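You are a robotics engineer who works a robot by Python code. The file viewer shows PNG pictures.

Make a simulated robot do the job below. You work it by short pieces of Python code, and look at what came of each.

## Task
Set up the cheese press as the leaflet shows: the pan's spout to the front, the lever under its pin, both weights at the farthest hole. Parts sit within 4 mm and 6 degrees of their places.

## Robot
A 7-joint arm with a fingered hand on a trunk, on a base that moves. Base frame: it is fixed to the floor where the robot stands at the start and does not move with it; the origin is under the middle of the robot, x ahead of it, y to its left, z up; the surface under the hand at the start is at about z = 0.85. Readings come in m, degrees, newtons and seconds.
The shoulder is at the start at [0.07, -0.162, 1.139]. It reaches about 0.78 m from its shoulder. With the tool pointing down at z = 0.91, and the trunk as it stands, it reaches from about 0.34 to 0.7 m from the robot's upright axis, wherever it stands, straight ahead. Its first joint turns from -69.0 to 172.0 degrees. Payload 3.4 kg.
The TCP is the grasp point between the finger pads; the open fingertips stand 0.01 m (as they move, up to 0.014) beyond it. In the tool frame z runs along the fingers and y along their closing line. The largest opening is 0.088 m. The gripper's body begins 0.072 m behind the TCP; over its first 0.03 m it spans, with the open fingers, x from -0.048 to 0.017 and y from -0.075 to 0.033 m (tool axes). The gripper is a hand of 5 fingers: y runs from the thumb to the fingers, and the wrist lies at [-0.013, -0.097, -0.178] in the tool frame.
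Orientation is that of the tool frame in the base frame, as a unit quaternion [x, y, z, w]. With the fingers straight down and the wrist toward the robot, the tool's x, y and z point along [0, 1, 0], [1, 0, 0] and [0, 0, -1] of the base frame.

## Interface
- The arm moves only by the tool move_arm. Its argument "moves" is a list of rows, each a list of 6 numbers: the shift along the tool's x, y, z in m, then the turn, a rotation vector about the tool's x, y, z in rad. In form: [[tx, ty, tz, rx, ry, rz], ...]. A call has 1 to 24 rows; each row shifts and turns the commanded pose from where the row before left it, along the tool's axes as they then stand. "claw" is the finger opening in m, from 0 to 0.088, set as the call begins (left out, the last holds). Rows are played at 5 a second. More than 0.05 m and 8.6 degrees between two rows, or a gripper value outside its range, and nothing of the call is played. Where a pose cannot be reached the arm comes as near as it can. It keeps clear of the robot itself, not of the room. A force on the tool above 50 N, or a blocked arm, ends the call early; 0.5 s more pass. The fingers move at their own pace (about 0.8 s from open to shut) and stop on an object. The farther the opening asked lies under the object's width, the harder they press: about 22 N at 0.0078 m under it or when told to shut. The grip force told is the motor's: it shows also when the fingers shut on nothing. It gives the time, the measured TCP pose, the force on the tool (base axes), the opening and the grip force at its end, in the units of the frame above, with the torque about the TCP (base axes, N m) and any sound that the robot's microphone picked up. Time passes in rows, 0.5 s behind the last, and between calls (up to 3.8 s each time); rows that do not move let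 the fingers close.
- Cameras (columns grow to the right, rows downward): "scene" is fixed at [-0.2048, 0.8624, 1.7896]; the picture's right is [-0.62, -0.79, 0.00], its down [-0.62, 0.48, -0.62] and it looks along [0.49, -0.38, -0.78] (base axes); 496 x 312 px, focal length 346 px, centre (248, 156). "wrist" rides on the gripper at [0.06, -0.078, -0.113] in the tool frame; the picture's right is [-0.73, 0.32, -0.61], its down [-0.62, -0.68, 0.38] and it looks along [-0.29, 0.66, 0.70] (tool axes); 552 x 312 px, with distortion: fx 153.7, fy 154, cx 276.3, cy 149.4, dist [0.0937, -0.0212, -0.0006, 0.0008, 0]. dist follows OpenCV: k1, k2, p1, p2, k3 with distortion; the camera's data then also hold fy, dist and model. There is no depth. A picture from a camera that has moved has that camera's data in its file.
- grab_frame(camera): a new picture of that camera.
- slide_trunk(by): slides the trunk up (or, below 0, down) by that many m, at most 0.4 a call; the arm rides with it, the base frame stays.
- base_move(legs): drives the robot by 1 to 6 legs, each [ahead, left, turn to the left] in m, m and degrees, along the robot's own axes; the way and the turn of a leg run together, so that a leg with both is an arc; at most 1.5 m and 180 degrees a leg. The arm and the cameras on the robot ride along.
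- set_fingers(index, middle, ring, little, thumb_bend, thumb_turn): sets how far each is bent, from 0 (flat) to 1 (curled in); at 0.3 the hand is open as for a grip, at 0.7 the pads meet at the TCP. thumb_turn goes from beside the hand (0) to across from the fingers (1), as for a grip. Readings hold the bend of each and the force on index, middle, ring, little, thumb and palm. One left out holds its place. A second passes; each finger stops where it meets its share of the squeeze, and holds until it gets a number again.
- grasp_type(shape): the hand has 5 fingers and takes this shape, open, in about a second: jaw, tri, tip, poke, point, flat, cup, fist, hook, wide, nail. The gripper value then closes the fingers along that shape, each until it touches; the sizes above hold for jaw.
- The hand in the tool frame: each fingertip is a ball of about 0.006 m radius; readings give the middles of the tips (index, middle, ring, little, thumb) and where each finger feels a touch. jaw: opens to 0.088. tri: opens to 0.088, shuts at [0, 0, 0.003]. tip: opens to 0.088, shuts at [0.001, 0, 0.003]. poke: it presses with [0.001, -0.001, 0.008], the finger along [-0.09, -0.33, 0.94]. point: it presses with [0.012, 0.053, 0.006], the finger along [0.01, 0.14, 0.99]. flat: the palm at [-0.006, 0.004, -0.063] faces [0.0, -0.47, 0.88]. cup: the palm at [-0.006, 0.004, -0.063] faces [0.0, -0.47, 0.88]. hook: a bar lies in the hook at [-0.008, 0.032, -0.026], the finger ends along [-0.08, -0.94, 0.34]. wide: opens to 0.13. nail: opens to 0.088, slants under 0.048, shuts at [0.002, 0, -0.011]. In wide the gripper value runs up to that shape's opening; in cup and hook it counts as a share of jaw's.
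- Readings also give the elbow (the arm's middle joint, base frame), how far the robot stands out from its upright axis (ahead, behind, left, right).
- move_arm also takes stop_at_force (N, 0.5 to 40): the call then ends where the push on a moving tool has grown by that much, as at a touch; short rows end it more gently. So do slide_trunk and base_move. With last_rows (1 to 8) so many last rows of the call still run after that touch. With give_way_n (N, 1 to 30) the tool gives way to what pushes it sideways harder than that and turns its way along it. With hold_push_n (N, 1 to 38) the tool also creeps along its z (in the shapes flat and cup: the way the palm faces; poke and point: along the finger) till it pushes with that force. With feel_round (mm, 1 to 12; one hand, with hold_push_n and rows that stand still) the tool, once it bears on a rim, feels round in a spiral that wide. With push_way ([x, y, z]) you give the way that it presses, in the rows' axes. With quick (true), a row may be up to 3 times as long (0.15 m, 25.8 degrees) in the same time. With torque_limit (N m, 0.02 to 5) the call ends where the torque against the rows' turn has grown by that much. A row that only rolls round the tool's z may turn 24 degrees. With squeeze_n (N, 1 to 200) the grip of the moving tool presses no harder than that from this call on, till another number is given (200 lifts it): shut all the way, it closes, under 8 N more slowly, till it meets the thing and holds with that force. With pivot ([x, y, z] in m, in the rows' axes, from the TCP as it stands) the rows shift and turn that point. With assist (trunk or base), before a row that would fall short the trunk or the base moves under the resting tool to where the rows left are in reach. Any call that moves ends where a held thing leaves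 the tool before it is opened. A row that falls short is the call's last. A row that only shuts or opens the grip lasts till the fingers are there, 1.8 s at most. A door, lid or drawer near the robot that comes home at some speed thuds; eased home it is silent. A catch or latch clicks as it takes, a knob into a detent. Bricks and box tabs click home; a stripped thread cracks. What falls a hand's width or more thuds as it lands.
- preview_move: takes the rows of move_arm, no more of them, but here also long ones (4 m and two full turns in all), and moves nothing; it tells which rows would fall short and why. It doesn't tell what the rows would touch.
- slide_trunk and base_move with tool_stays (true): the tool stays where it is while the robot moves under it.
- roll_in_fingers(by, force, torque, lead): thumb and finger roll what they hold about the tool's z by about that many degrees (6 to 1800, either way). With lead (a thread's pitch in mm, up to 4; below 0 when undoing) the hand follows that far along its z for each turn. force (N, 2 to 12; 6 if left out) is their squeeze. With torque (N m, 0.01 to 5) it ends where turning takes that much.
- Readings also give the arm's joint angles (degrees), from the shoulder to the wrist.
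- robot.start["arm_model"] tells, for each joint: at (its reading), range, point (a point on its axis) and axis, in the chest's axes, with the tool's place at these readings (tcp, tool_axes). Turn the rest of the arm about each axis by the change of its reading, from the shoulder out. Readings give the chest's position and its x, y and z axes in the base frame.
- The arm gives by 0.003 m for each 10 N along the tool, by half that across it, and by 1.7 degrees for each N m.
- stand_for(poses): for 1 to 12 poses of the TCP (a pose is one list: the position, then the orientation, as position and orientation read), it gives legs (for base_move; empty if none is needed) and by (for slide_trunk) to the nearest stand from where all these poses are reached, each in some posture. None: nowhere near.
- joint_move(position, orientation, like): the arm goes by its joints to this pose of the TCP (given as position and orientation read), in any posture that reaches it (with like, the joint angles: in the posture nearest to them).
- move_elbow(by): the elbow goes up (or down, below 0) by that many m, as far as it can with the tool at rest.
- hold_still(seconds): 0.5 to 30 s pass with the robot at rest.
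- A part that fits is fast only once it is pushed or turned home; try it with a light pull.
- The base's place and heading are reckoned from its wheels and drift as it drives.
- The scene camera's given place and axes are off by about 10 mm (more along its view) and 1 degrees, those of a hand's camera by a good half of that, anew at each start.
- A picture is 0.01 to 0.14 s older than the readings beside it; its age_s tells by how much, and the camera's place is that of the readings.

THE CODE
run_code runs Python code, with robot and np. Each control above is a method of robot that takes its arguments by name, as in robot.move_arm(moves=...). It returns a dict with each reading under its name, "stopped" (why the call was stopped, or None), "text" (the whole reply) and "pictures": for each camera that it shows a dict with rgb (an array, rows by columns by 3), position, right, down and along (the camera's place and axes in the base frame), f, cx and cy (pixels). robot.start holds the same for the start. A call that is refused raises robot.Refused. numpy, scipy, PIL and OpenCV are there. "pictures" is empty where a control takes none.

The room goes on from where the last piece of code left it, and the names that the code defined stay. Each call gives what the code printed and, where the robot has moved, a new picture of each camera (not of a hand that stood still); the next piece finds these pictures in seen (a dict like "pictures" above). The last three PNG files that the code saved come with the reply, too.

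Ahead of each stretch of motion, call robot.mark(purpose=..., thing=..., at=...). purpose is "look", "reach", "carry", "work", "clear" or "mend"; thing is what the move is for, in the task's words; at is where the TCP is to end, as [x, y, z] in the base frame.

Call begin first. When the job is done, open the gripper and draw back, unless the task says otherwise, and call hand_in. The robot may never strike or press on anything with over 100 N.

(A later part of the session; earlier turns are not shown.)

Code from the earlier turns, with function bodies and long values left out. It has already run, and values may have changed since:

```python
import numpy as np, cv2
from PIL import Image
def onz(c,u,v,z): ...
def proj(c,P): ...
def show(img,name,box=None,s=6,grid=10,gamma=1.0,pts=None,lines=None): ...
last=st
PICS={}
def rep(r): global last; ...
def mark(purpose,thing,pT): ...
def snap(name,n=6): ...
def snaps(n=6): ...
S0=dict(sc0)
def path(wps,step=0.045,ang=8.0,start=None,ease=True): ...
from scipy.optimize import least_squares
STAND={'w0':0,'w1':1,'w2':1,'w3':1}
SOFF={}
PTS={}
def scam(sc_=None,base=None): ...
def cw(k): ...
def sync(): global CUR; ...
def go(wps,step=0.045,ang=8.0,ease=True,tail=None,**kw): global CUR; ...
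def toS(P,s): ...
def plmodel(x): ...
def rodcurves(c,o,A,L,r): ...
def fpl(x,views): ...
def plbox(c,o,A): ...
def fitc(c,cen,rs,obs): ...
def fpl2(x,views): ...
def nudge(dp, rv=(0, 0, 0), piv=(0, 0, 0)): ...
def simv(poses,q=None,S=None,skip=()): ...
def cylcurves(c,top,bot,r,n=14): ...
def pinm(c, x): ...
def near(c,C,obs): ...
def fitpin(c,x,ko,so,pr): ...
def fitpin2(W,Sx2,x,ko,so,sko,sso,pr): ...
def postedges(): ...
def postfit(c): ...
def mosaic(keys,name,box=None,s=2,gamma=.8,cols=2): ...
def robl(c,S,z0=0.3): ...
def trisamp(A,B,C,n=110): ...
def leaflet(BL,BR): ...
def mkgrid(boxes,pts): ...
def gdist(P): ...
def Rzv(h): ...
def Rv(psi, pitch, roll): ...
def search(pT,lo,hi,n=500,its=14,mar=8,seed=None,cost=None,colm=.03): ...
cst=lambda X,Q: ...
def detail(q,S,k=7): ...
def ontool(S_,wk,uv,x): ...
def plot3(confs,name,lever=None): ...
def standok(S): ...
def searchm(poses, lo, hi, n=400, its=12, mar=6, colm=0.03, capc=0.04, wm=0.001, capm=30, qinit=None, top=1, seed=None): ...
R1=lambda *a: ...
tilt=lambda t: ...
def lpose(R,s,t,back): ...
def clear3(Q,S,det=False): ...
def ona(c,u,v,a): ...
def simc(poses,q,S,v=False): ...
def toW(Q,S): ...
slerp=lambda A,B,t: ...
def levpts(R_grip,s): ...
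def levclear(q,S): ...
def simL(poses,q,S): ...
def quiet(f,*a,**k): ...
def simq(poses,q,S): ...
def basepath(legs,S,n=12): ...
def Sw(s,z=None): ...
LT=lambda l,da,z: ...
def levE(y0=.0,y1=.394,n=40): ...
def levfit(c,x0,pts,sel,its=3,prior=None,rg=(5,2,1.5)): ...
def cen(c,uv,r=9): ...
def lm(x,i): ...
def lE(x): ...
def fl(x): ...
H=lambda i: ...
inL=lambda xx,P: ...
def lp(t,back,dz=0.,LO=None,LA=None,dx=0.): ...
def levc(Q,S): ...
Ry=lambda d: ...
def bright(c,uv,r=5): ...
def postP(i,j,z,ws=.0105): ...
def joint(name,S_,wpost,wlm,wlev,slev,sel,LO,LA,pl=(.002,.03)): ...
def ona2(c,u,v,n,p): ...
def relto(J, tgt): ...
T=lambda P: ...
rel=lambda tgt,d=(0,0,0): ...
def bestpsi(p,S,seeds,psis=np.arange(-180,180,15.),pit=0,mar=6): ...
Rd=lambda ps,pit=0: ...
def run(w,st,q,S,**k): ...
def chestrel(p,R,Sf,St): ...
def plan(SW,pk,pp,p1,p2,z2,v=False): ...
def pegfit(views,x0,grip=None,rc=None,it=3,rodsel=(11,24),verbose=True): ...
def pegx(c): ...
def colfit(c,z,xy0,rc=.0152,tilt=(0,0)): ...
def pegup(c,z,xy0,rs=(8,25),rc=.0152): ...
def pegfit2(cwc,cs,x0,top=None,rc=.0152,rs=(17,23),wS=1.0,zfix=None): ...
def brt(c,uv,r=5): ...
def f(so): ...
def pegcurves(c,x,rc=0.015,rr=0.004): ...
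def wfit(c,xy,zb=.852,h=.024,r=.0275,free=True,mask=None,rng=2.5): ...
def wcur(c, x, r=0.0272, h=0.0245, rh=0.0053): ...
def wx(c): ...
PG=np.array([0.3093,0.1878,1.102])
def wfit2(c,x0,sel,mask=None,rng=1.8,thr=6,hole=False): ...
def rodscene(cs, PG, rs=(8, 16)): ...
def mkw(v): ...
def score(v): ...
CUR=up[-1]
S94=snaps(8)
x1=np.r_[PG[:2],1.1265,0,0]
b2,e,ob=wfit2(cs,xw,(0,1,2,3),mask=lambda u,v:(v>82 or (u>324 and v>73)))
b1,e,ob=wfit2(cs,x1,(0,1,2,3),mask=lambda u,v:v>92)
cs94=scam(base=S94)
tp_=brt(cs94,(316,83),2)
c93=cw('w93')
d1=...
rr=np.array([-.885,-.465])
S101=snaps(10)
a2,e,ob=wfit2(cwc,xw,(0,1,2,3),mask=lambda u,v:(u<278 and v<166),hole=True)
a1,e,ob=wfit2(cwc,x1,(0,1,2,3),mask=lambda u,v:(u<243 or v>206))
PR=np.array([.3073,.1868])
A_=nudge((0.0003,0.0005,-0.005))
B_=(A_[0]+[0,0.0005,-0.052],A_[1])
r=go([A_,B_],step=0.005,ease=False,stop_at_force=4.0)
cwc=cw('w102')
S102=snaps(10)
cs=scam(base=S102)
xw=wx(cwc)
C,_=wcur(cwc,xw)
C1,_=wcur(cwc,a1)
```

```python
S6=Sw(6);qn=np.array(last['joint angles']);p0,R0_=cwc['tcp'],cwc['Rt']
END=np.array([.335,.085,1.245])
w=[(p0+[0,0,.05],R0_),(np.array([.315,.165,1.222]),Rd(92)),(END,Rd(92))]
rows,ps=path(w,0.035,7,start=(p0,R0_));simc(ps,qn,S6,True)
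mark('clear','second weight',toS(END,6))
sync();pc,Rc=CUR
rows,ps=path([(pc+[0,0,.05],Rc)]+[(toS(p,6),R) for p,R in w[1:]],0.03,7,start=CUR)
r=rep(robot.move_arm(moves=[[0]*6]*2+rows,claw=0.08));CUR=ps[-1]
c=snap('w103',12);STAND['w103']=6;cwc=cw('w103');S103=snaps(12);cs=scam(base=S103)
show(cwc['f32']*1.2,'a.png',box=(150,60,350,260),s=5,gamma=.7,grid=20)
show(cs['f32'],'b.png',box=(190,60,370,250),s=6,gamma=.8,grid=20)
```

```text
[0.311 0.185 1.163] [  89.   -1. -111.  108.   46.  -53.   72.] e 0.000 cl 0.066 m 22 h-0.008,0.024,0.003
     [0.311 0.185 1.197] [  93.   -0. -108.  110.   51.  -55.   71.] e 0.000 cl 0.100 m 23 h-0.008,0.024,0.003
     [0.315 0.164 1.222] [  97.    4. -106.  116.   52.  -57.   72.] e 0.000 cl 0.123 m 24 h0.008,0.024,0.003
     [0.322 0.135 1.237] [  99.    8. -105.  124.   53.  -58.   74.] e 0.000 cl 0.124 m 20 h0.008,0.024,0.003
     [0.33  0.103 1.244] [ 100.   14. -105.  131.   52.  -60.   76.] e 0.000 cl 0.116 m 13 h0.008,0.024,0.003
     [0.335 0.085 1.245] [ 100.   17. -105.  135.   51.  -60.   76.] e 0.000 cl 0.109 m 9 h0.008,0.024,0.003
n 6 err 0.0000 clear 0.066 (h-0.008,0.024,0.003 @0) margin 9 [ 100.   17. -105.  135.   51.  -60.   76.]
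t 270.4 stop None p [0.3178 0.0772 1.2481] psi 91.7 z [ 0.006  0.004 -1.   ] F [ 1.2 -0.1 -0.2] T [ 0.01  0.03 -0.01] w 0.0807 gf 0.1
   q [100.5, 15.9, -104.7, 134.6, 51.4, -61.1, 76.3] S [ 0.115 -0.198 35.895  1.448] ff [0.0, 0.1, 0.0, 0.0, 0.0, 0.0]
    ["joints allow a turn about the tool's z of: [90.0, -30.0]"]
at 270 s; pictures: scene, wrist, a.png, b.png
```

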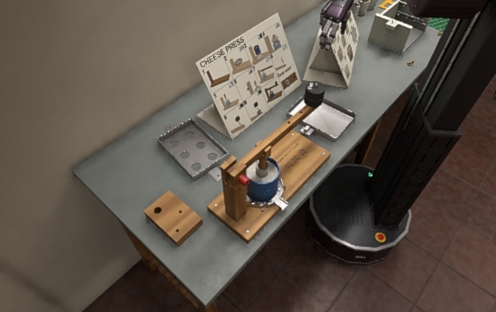

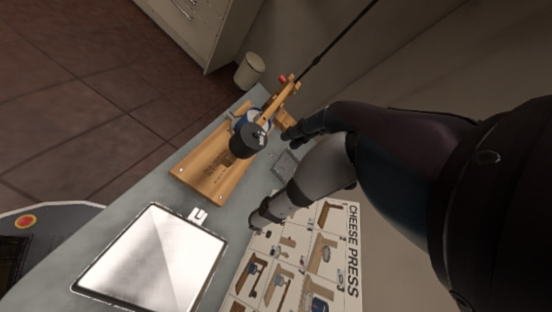

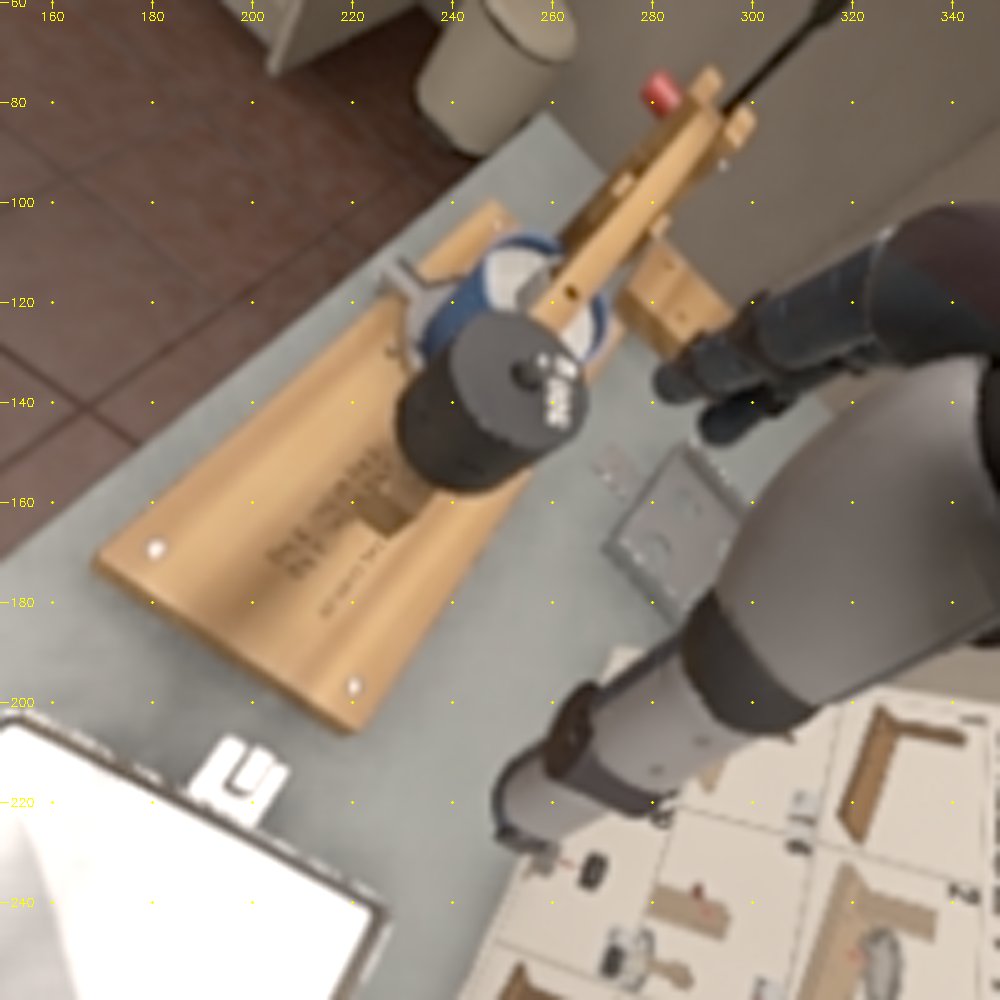

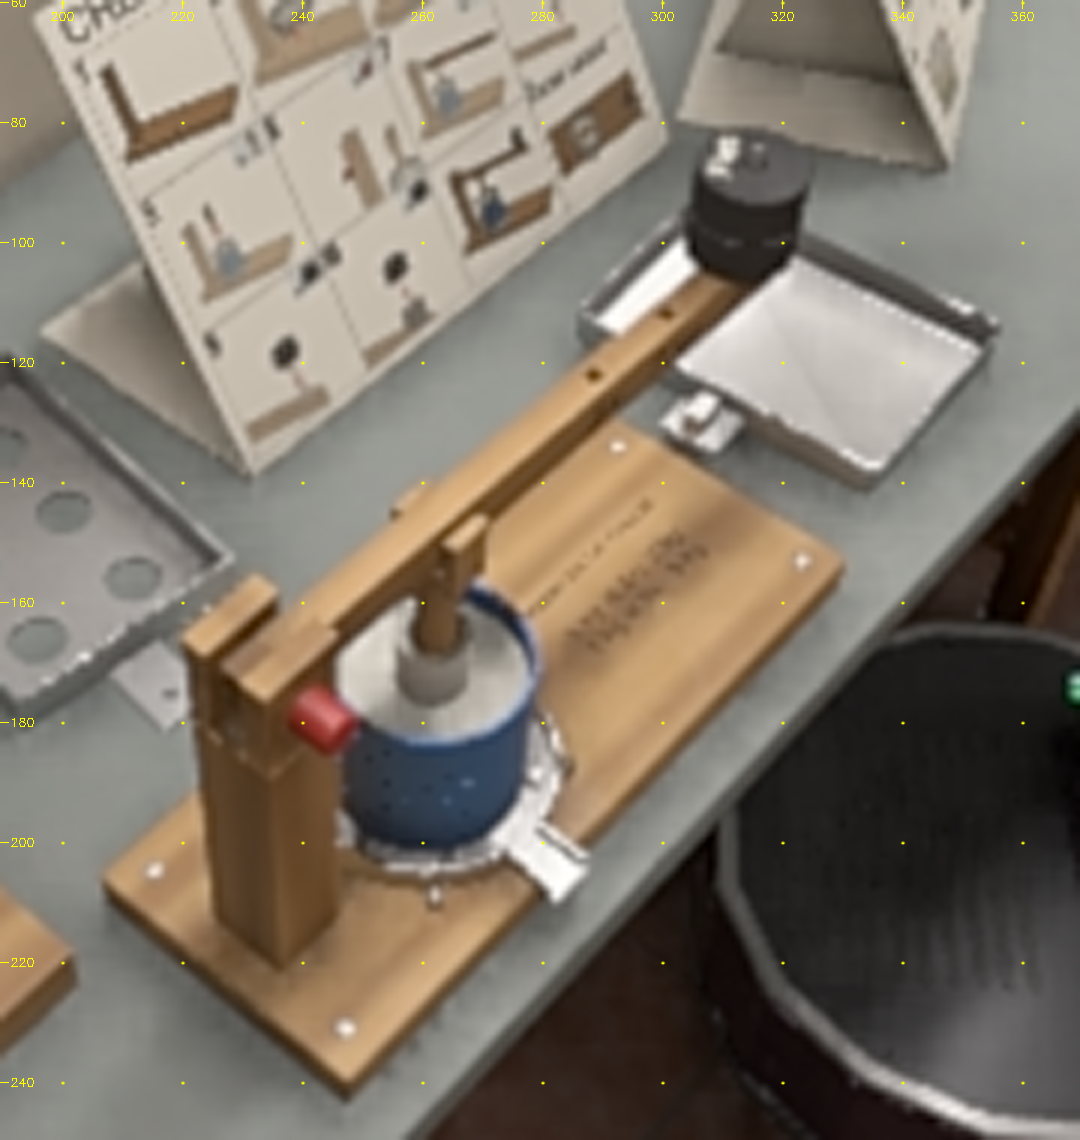

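```python
st=np.array([PTS[k] for k in ('st1','st2','st3','st4')]);cc=st.mean(0);print('stud centre',cc.round(4))
sc_=[onz(cs,*brt(cs,uv,3),.8797) for uv in ((215.4,204.7),(247,230.8),(323,153),(292.5,134))];print('screws',np.round(sc_,4))
ax_b=(sc_[0]+sc_[1]-sc_[2]-sc_[3]);print('board axis deg',np.degrees(np.arctan2(ax_b[1],ax_b[0])).round(2))
print('lever holes',[onz(cs,*uv,1.098).round(4) for uv in ((300.6,111.7),(288.6,121.9))])
show(cs['f32'],'a.png',box=(235,150,300,215),s=16,gamma=.9,grid=5)
d=np.abs(S103['f32']/np.median(S103['f32'])-S0['f32']/np.median(S0['f32'])).mean(2)
im=np.concatenate([S0['f32'],S103['f32']],0);show(im,'b.png',s=2,grid=0)
show(cs['f32'],'c.png',box=(215,150,260,195),s=22,gamma=.7,grid=5)
```

```text
stud centre [0.3138 0.4127 0.8879]
screws [[0.3796 0.5468 0.8797]
 [0.2478 0.5481 0.8797]
 [0.245  0.1586 0.8797]
 [0.3768 0.157  0.8797]]
board axis deg 89.59
lever holes [array([0.3081, 0.2454, 1.098 ]), array([0.3094, 0.3009, 1.098 ])]
at 270 s; pictures: a.png, b.png, c.png
```

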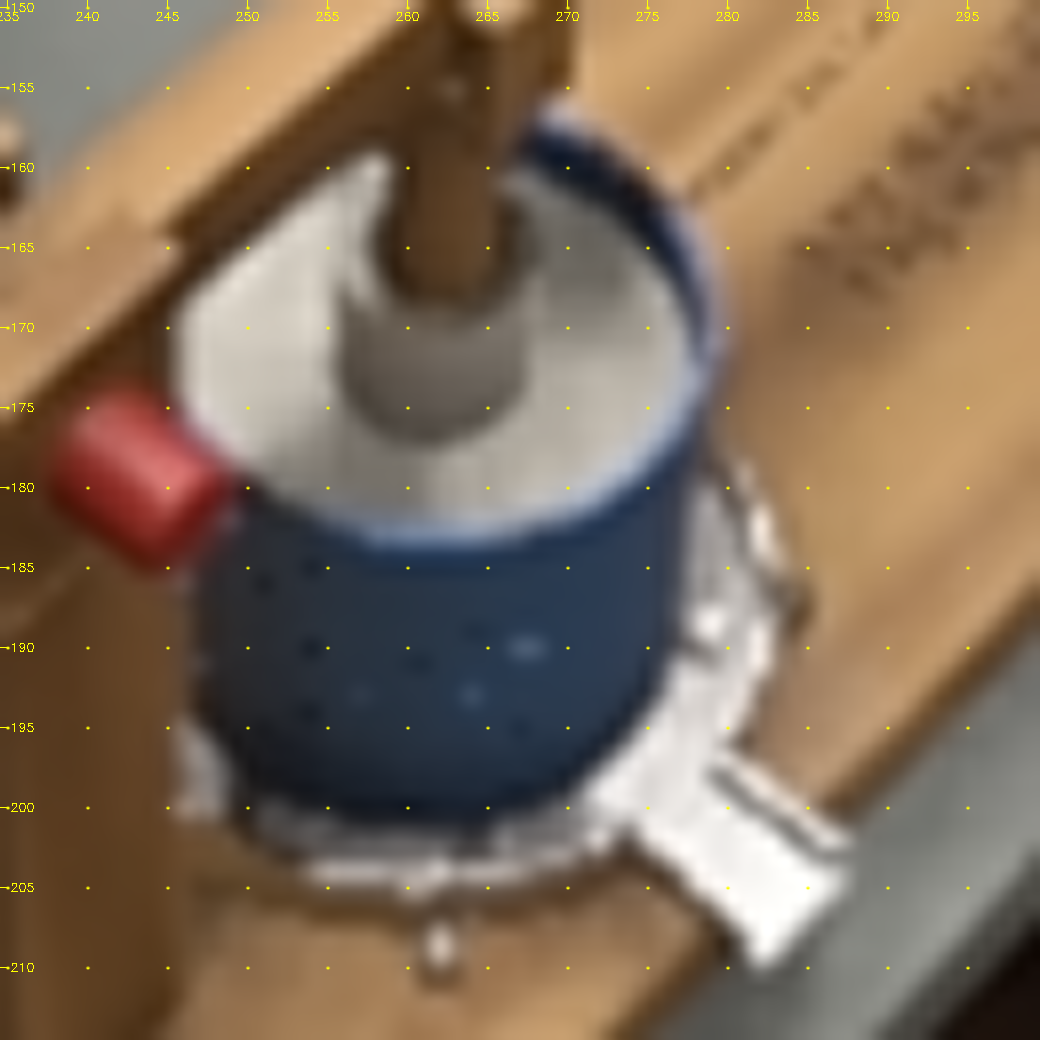

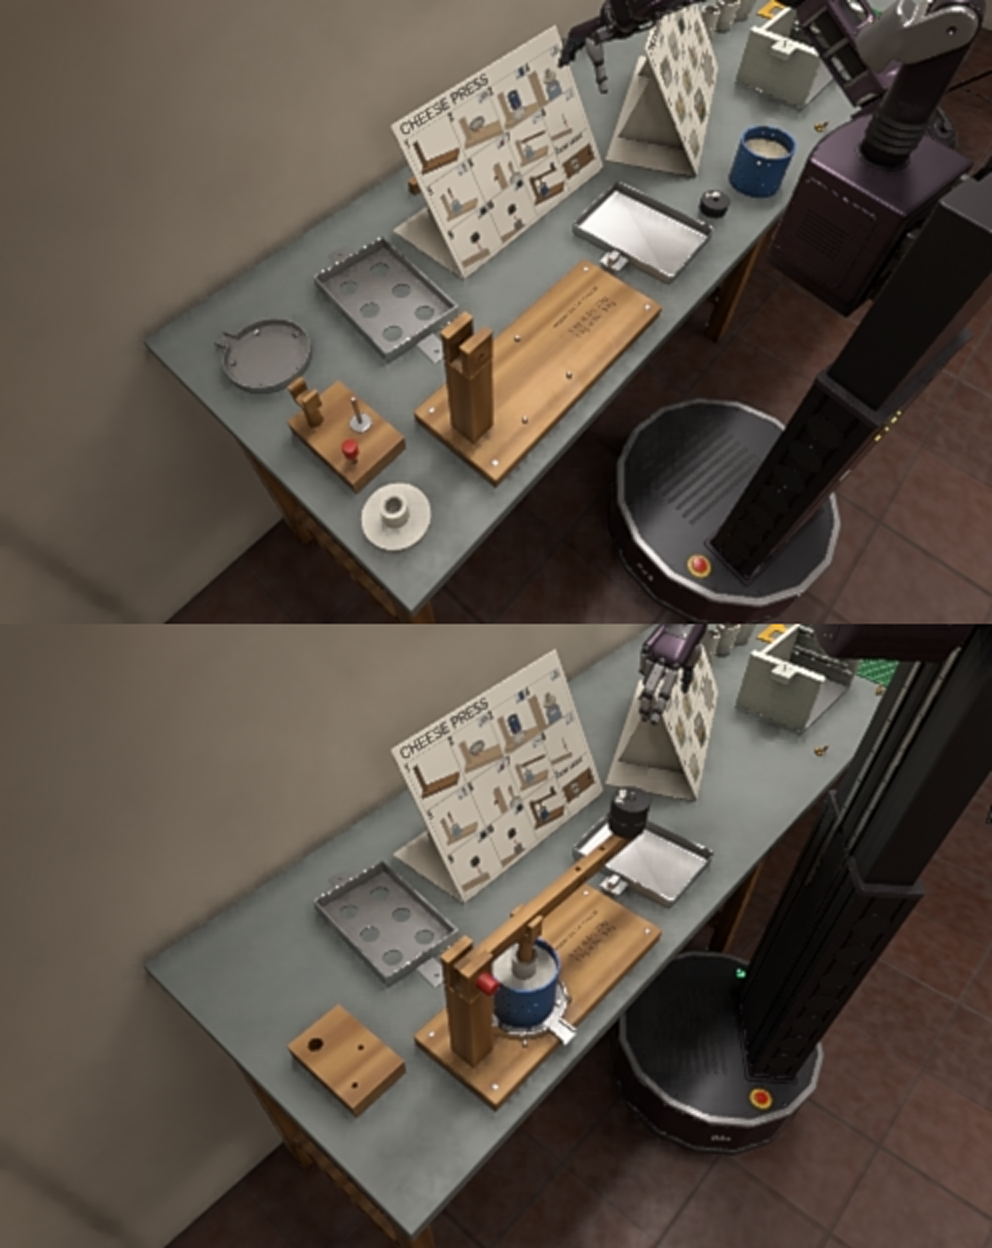

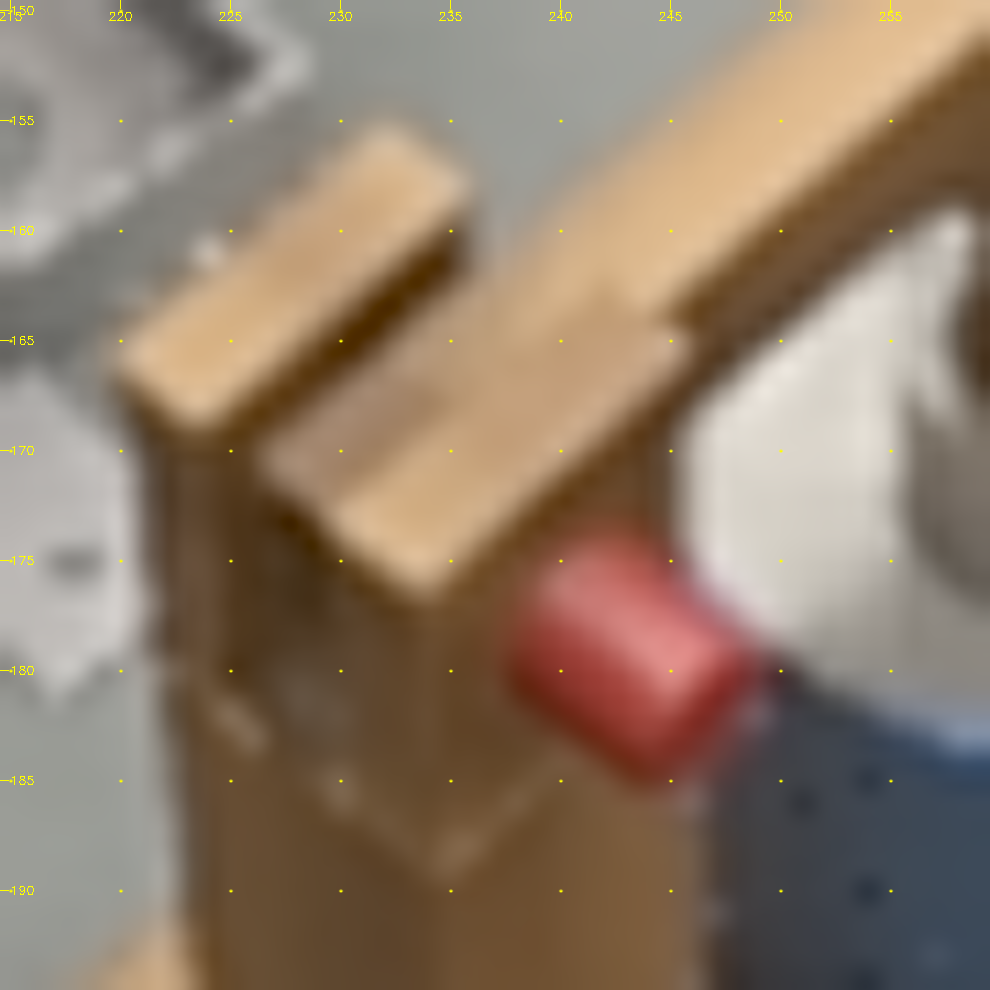

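```python
for z in (.885,.890):
    e1,e2,r1,r2=[onz(cs,*uv,z) for uv in ((282.2,209.8),(287.6,203.6),(274.0,201.8),(279.8,196.0))]
    m=(e1+e2)/2;d=m-cc;d2=m-(r1+r2)/2
    print(z,m.round(4),'spout from centre %.1f'%(np.degrees(np.arctan2(-d[1],-d[0]))+.4),'own axis %.1f'%(np.degrees(np.arctan2(-d2[1],-d2[0]))+.4))
def cfit(c,pts,z):
    P=np.array([onz(c,*p,z)[:2] for p in pts]);o=least_squares(lambda x:np.linalg.norm(P-x[:2],axis=1)-x[2],np.r_[P.mean(0),.05]);return o.x.round(4),o.fun.std().round(4)
print('pan rim',cfit(cs,[(246.2,200),(254.5,204),(261.5,204.3),(266,204),(272,201.8),(280.5,194),(282.1,189.5),(282.3,184),(281,179.5)],.894))
for z in (.975,.985): print('mould rim',z,cfit(cs,[(245.5,171),(248.5,177.5),(254,181.5),(261,183),(268,182),(274,179),(278,173.5),(278.7,167.5),(275,160.5),(269.5,156.7)],z))
xa,e,ob=wfit2(cwc,np.r_[.309,.186,1.151,0,0],(0,1,3),rng=3);xb,e2,ob=wfit2(cwc,np.r_[.309,.186,1.1265,0,0],(0,1,2),rng=3)
print('weights',xa[:3].round(4),xb[:3].round(4),e,e2)
show(cs['f32'],'a.png',box=(295,72,335,116),s=22,gamma=.6,grid=5)
C,_=wcur(cwc,xa);C1,_=wcur(cwc,xb);show(cwc['f32']*1.3,'b.png',box=(215,110,280,175),s=15,gamma=.6,lines=[proj(cwc,l) for l in C+C1[:3]])
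```

```text
0.885 [0.2136 0.4151 0.885 ] spout from centre -1.0 own axis -8.7
0.89 [0.2121 0.4177 0.89  ] spout from centre -2.4 own axis -8.7
pan rim (array([0.3165, 0.4093, 0.0699]), np.float64(0.0004))
mould rim 0.975 (array([0.3168, 0.4041, 0.0506]), np.float64(0.0007))
mould rim 0.985 (array([0.3123, 0.4099, 0.05  ]), np.float64(0.0007))
weights [0.3105 0.1875 1.151 ] [0.3088 0.1854 1.1265] 0.8538306494182356 0.2895880906433936
at 270 s; pictures: a.png, b.png
```

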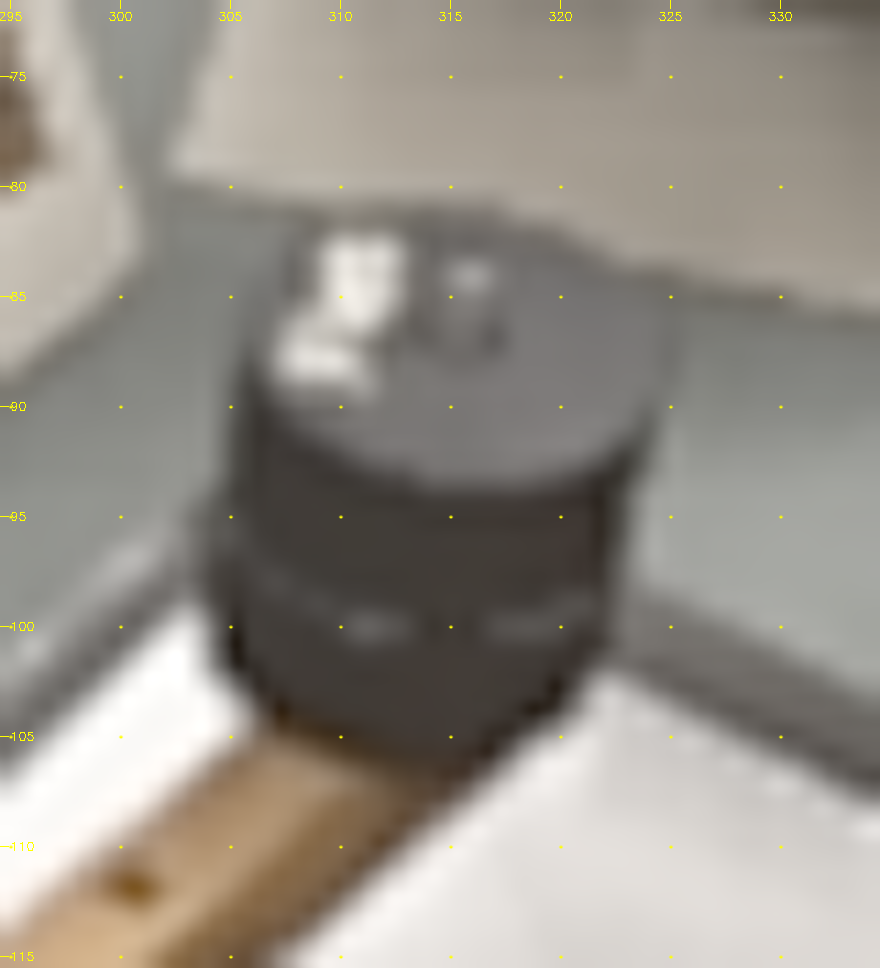

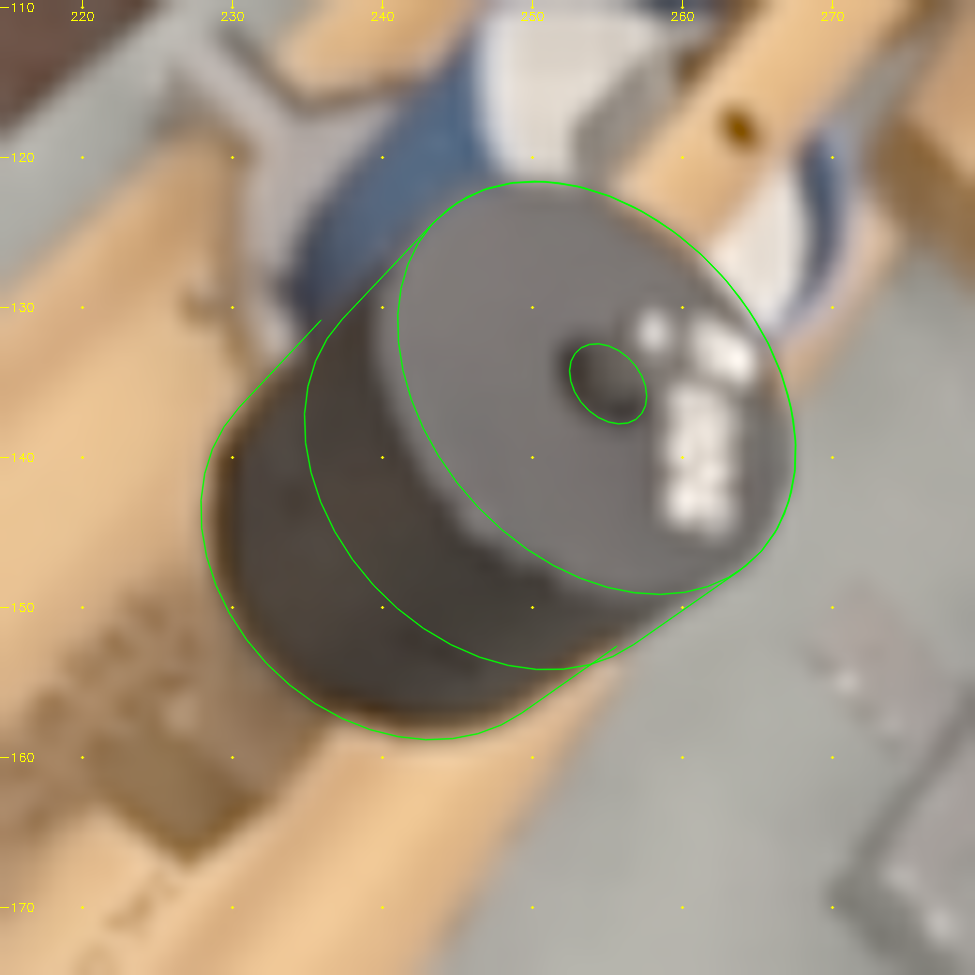

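```python
ims=[]
def rect(c,z,box=(.19,.40,.33,.50),res=.0002,gain=1):
    a=np.arange(box[1],box[0],-res);l=np.arange(box[3],box[2],-res);A,L=np.meshgrid(a,l,indexing='ij')
    uv=proj(c,np.stack([A.ravel(),L.ravel(),np.full(A.size,z)],1)).reshape(A.shape+(2,)).astype(np.float32)
    im=cv2.remap(c['f32'].astype(np.float32)*gain,uv[...,0],uv[...,1],cv2.INTER_CUBIC);im=np.clip(im,0,255).astype(np.uint8).copy()
    T=lambda p:(int((box[3]-p[1])/res),int((box[1]-p[0])/res))
    for ang,colr in ((0,(0,255,0)),(6,(255,0,0)),(-6,(255,0,0))):
        t=np.radians(ang-.4);cv2.line(im,T(cc[:2]-.04*np.array([np.cos(t),np.sin(t)])),T(cc[:2]-.125*np.array([np.cos(t),np.sin(t)])),colr,1)
    for p in st: cv2.circle(im,T(p),4,(0,255,0),1)
    cv2.circle(im,T(cc),int(.069/res),(0,255,0),1)
    return im
row=[rect(cs,.888,res=.0003)]+[rect(cw(k),.888,res=.0003,gain=1.3) for k in ('w90','w100')]
Image.fromarray(np.concatenate(row,1)).save('a.png')
print([ (k,cw(k)['position'].round(2)) for k in PICS if k in STAND and STAND[k] in SOFF and np.linalg.norm(cw(k)['position']-cc)<.36])
```

```text
[('w23', array([0.13, 0.24, 1.09])), ('w24', array([0.15, 0.34, 1.05])), ('w25', array([0.14, 0.34, 1.03])), ('w26', array([0.13, 0.36, 1.12])), ('w30', array([0.23, 0.48, 1.15])), ('w31', array([0.24, 0.48, 1.13])), ('w32', array([0.24, 0.48, 1.1 ])), ('w33', array([0.25, 0.47, 1.18])), ('w39', array([0.23, 0.47, 1.22])), ('w40', array([0.24, 0.47, 1.22])), ('w41', array([0.24, 0.47, 1.19])), ('w42', array([0.24, 0.47, 1.23])), ('w44', array([0.31, 0.72, 1.03])), ('w45', array([0.31, 0.72, 1.03])), ('w47', array([0.09, 0.44, 1.03])), ('w48', array([0.11, 0.44, 1.03])), ('w49', array([0.16, 0.44, 1.03])), ('w50', array([0.13, 0.44, 1.03])), ('w62', array([0.41, 0.4 , 1.22])), ('w63', array([0.41, 0.43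, 1.22])), ('w64', array([0.4 , 0.42, 1.21])), ('w66', array([0.4 , 0.54, 1.1 ])), ('w67', array([0.41, 0.54, 1.06])), ('w68', array([0.41, 0.54, 1.06])), ('w69', array([0.41, 0.53, 1.1 ])), ('w70', array([0.41, 0.53, 1.1 ])), ('w71', array([0.4 , 0.53, 1.09])), ('w72', array([0.4 , 0.53, 1.08])), ('w73', array([0.41, 0.53, 1.07])), ('w74', array([0.4 , 0.53, 1.05])), ('w75', array([0.41, 0.54, 1.05])), ('w76', array([0.41, 0.54, 1.05])), ('w77', array([0.41, 0.54, 1.05])), ('w78', array([0.4 , 0.54, 1.05])), ('w79', array([0.4 , 0.54, 1.05])), ('w80', array([0.41, 0.54, 1.09]))]
at 270 s; pictures: a.png
```

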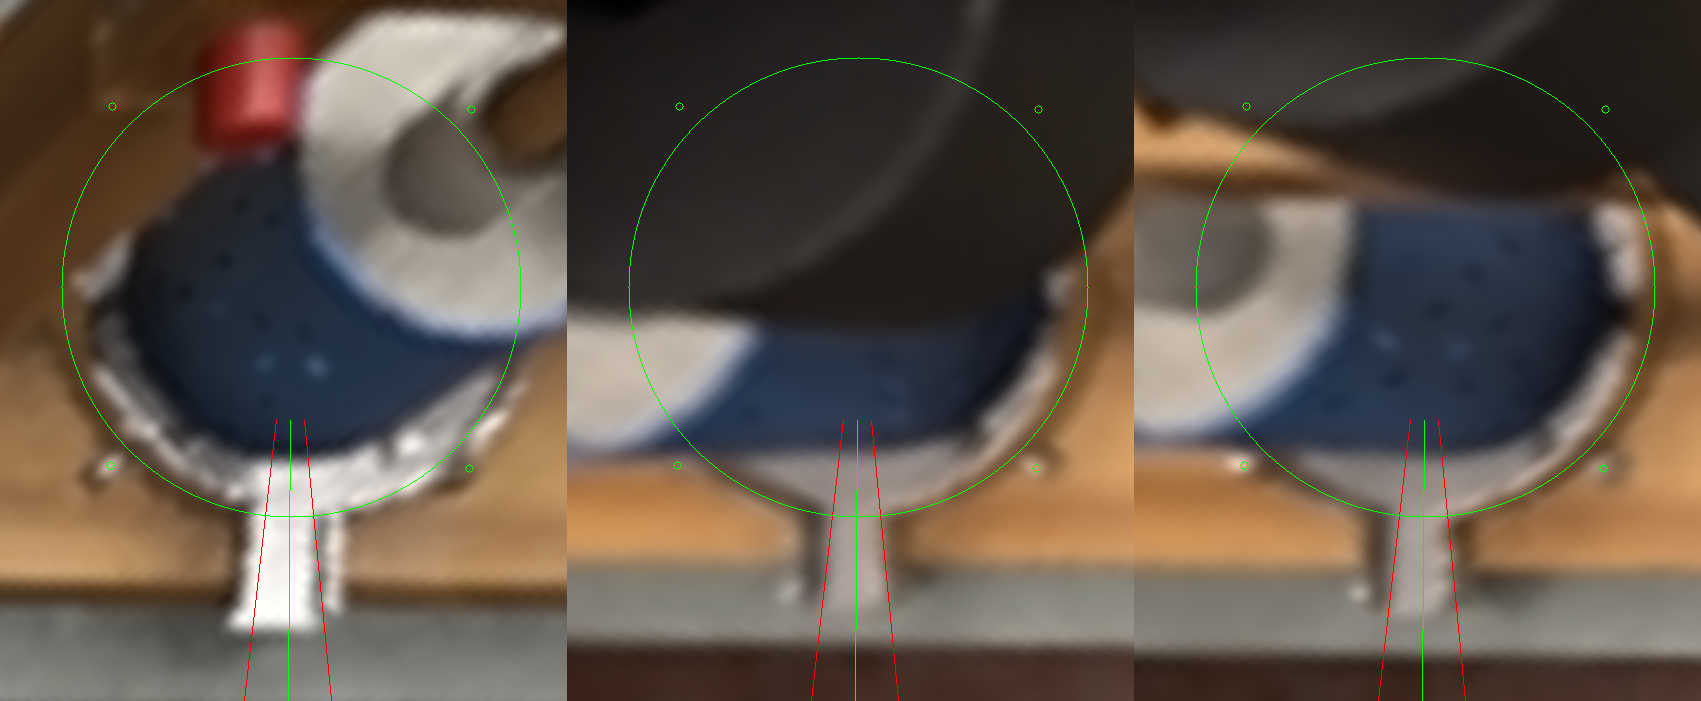

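Request:
hand_in()

```text
Handed in.
```

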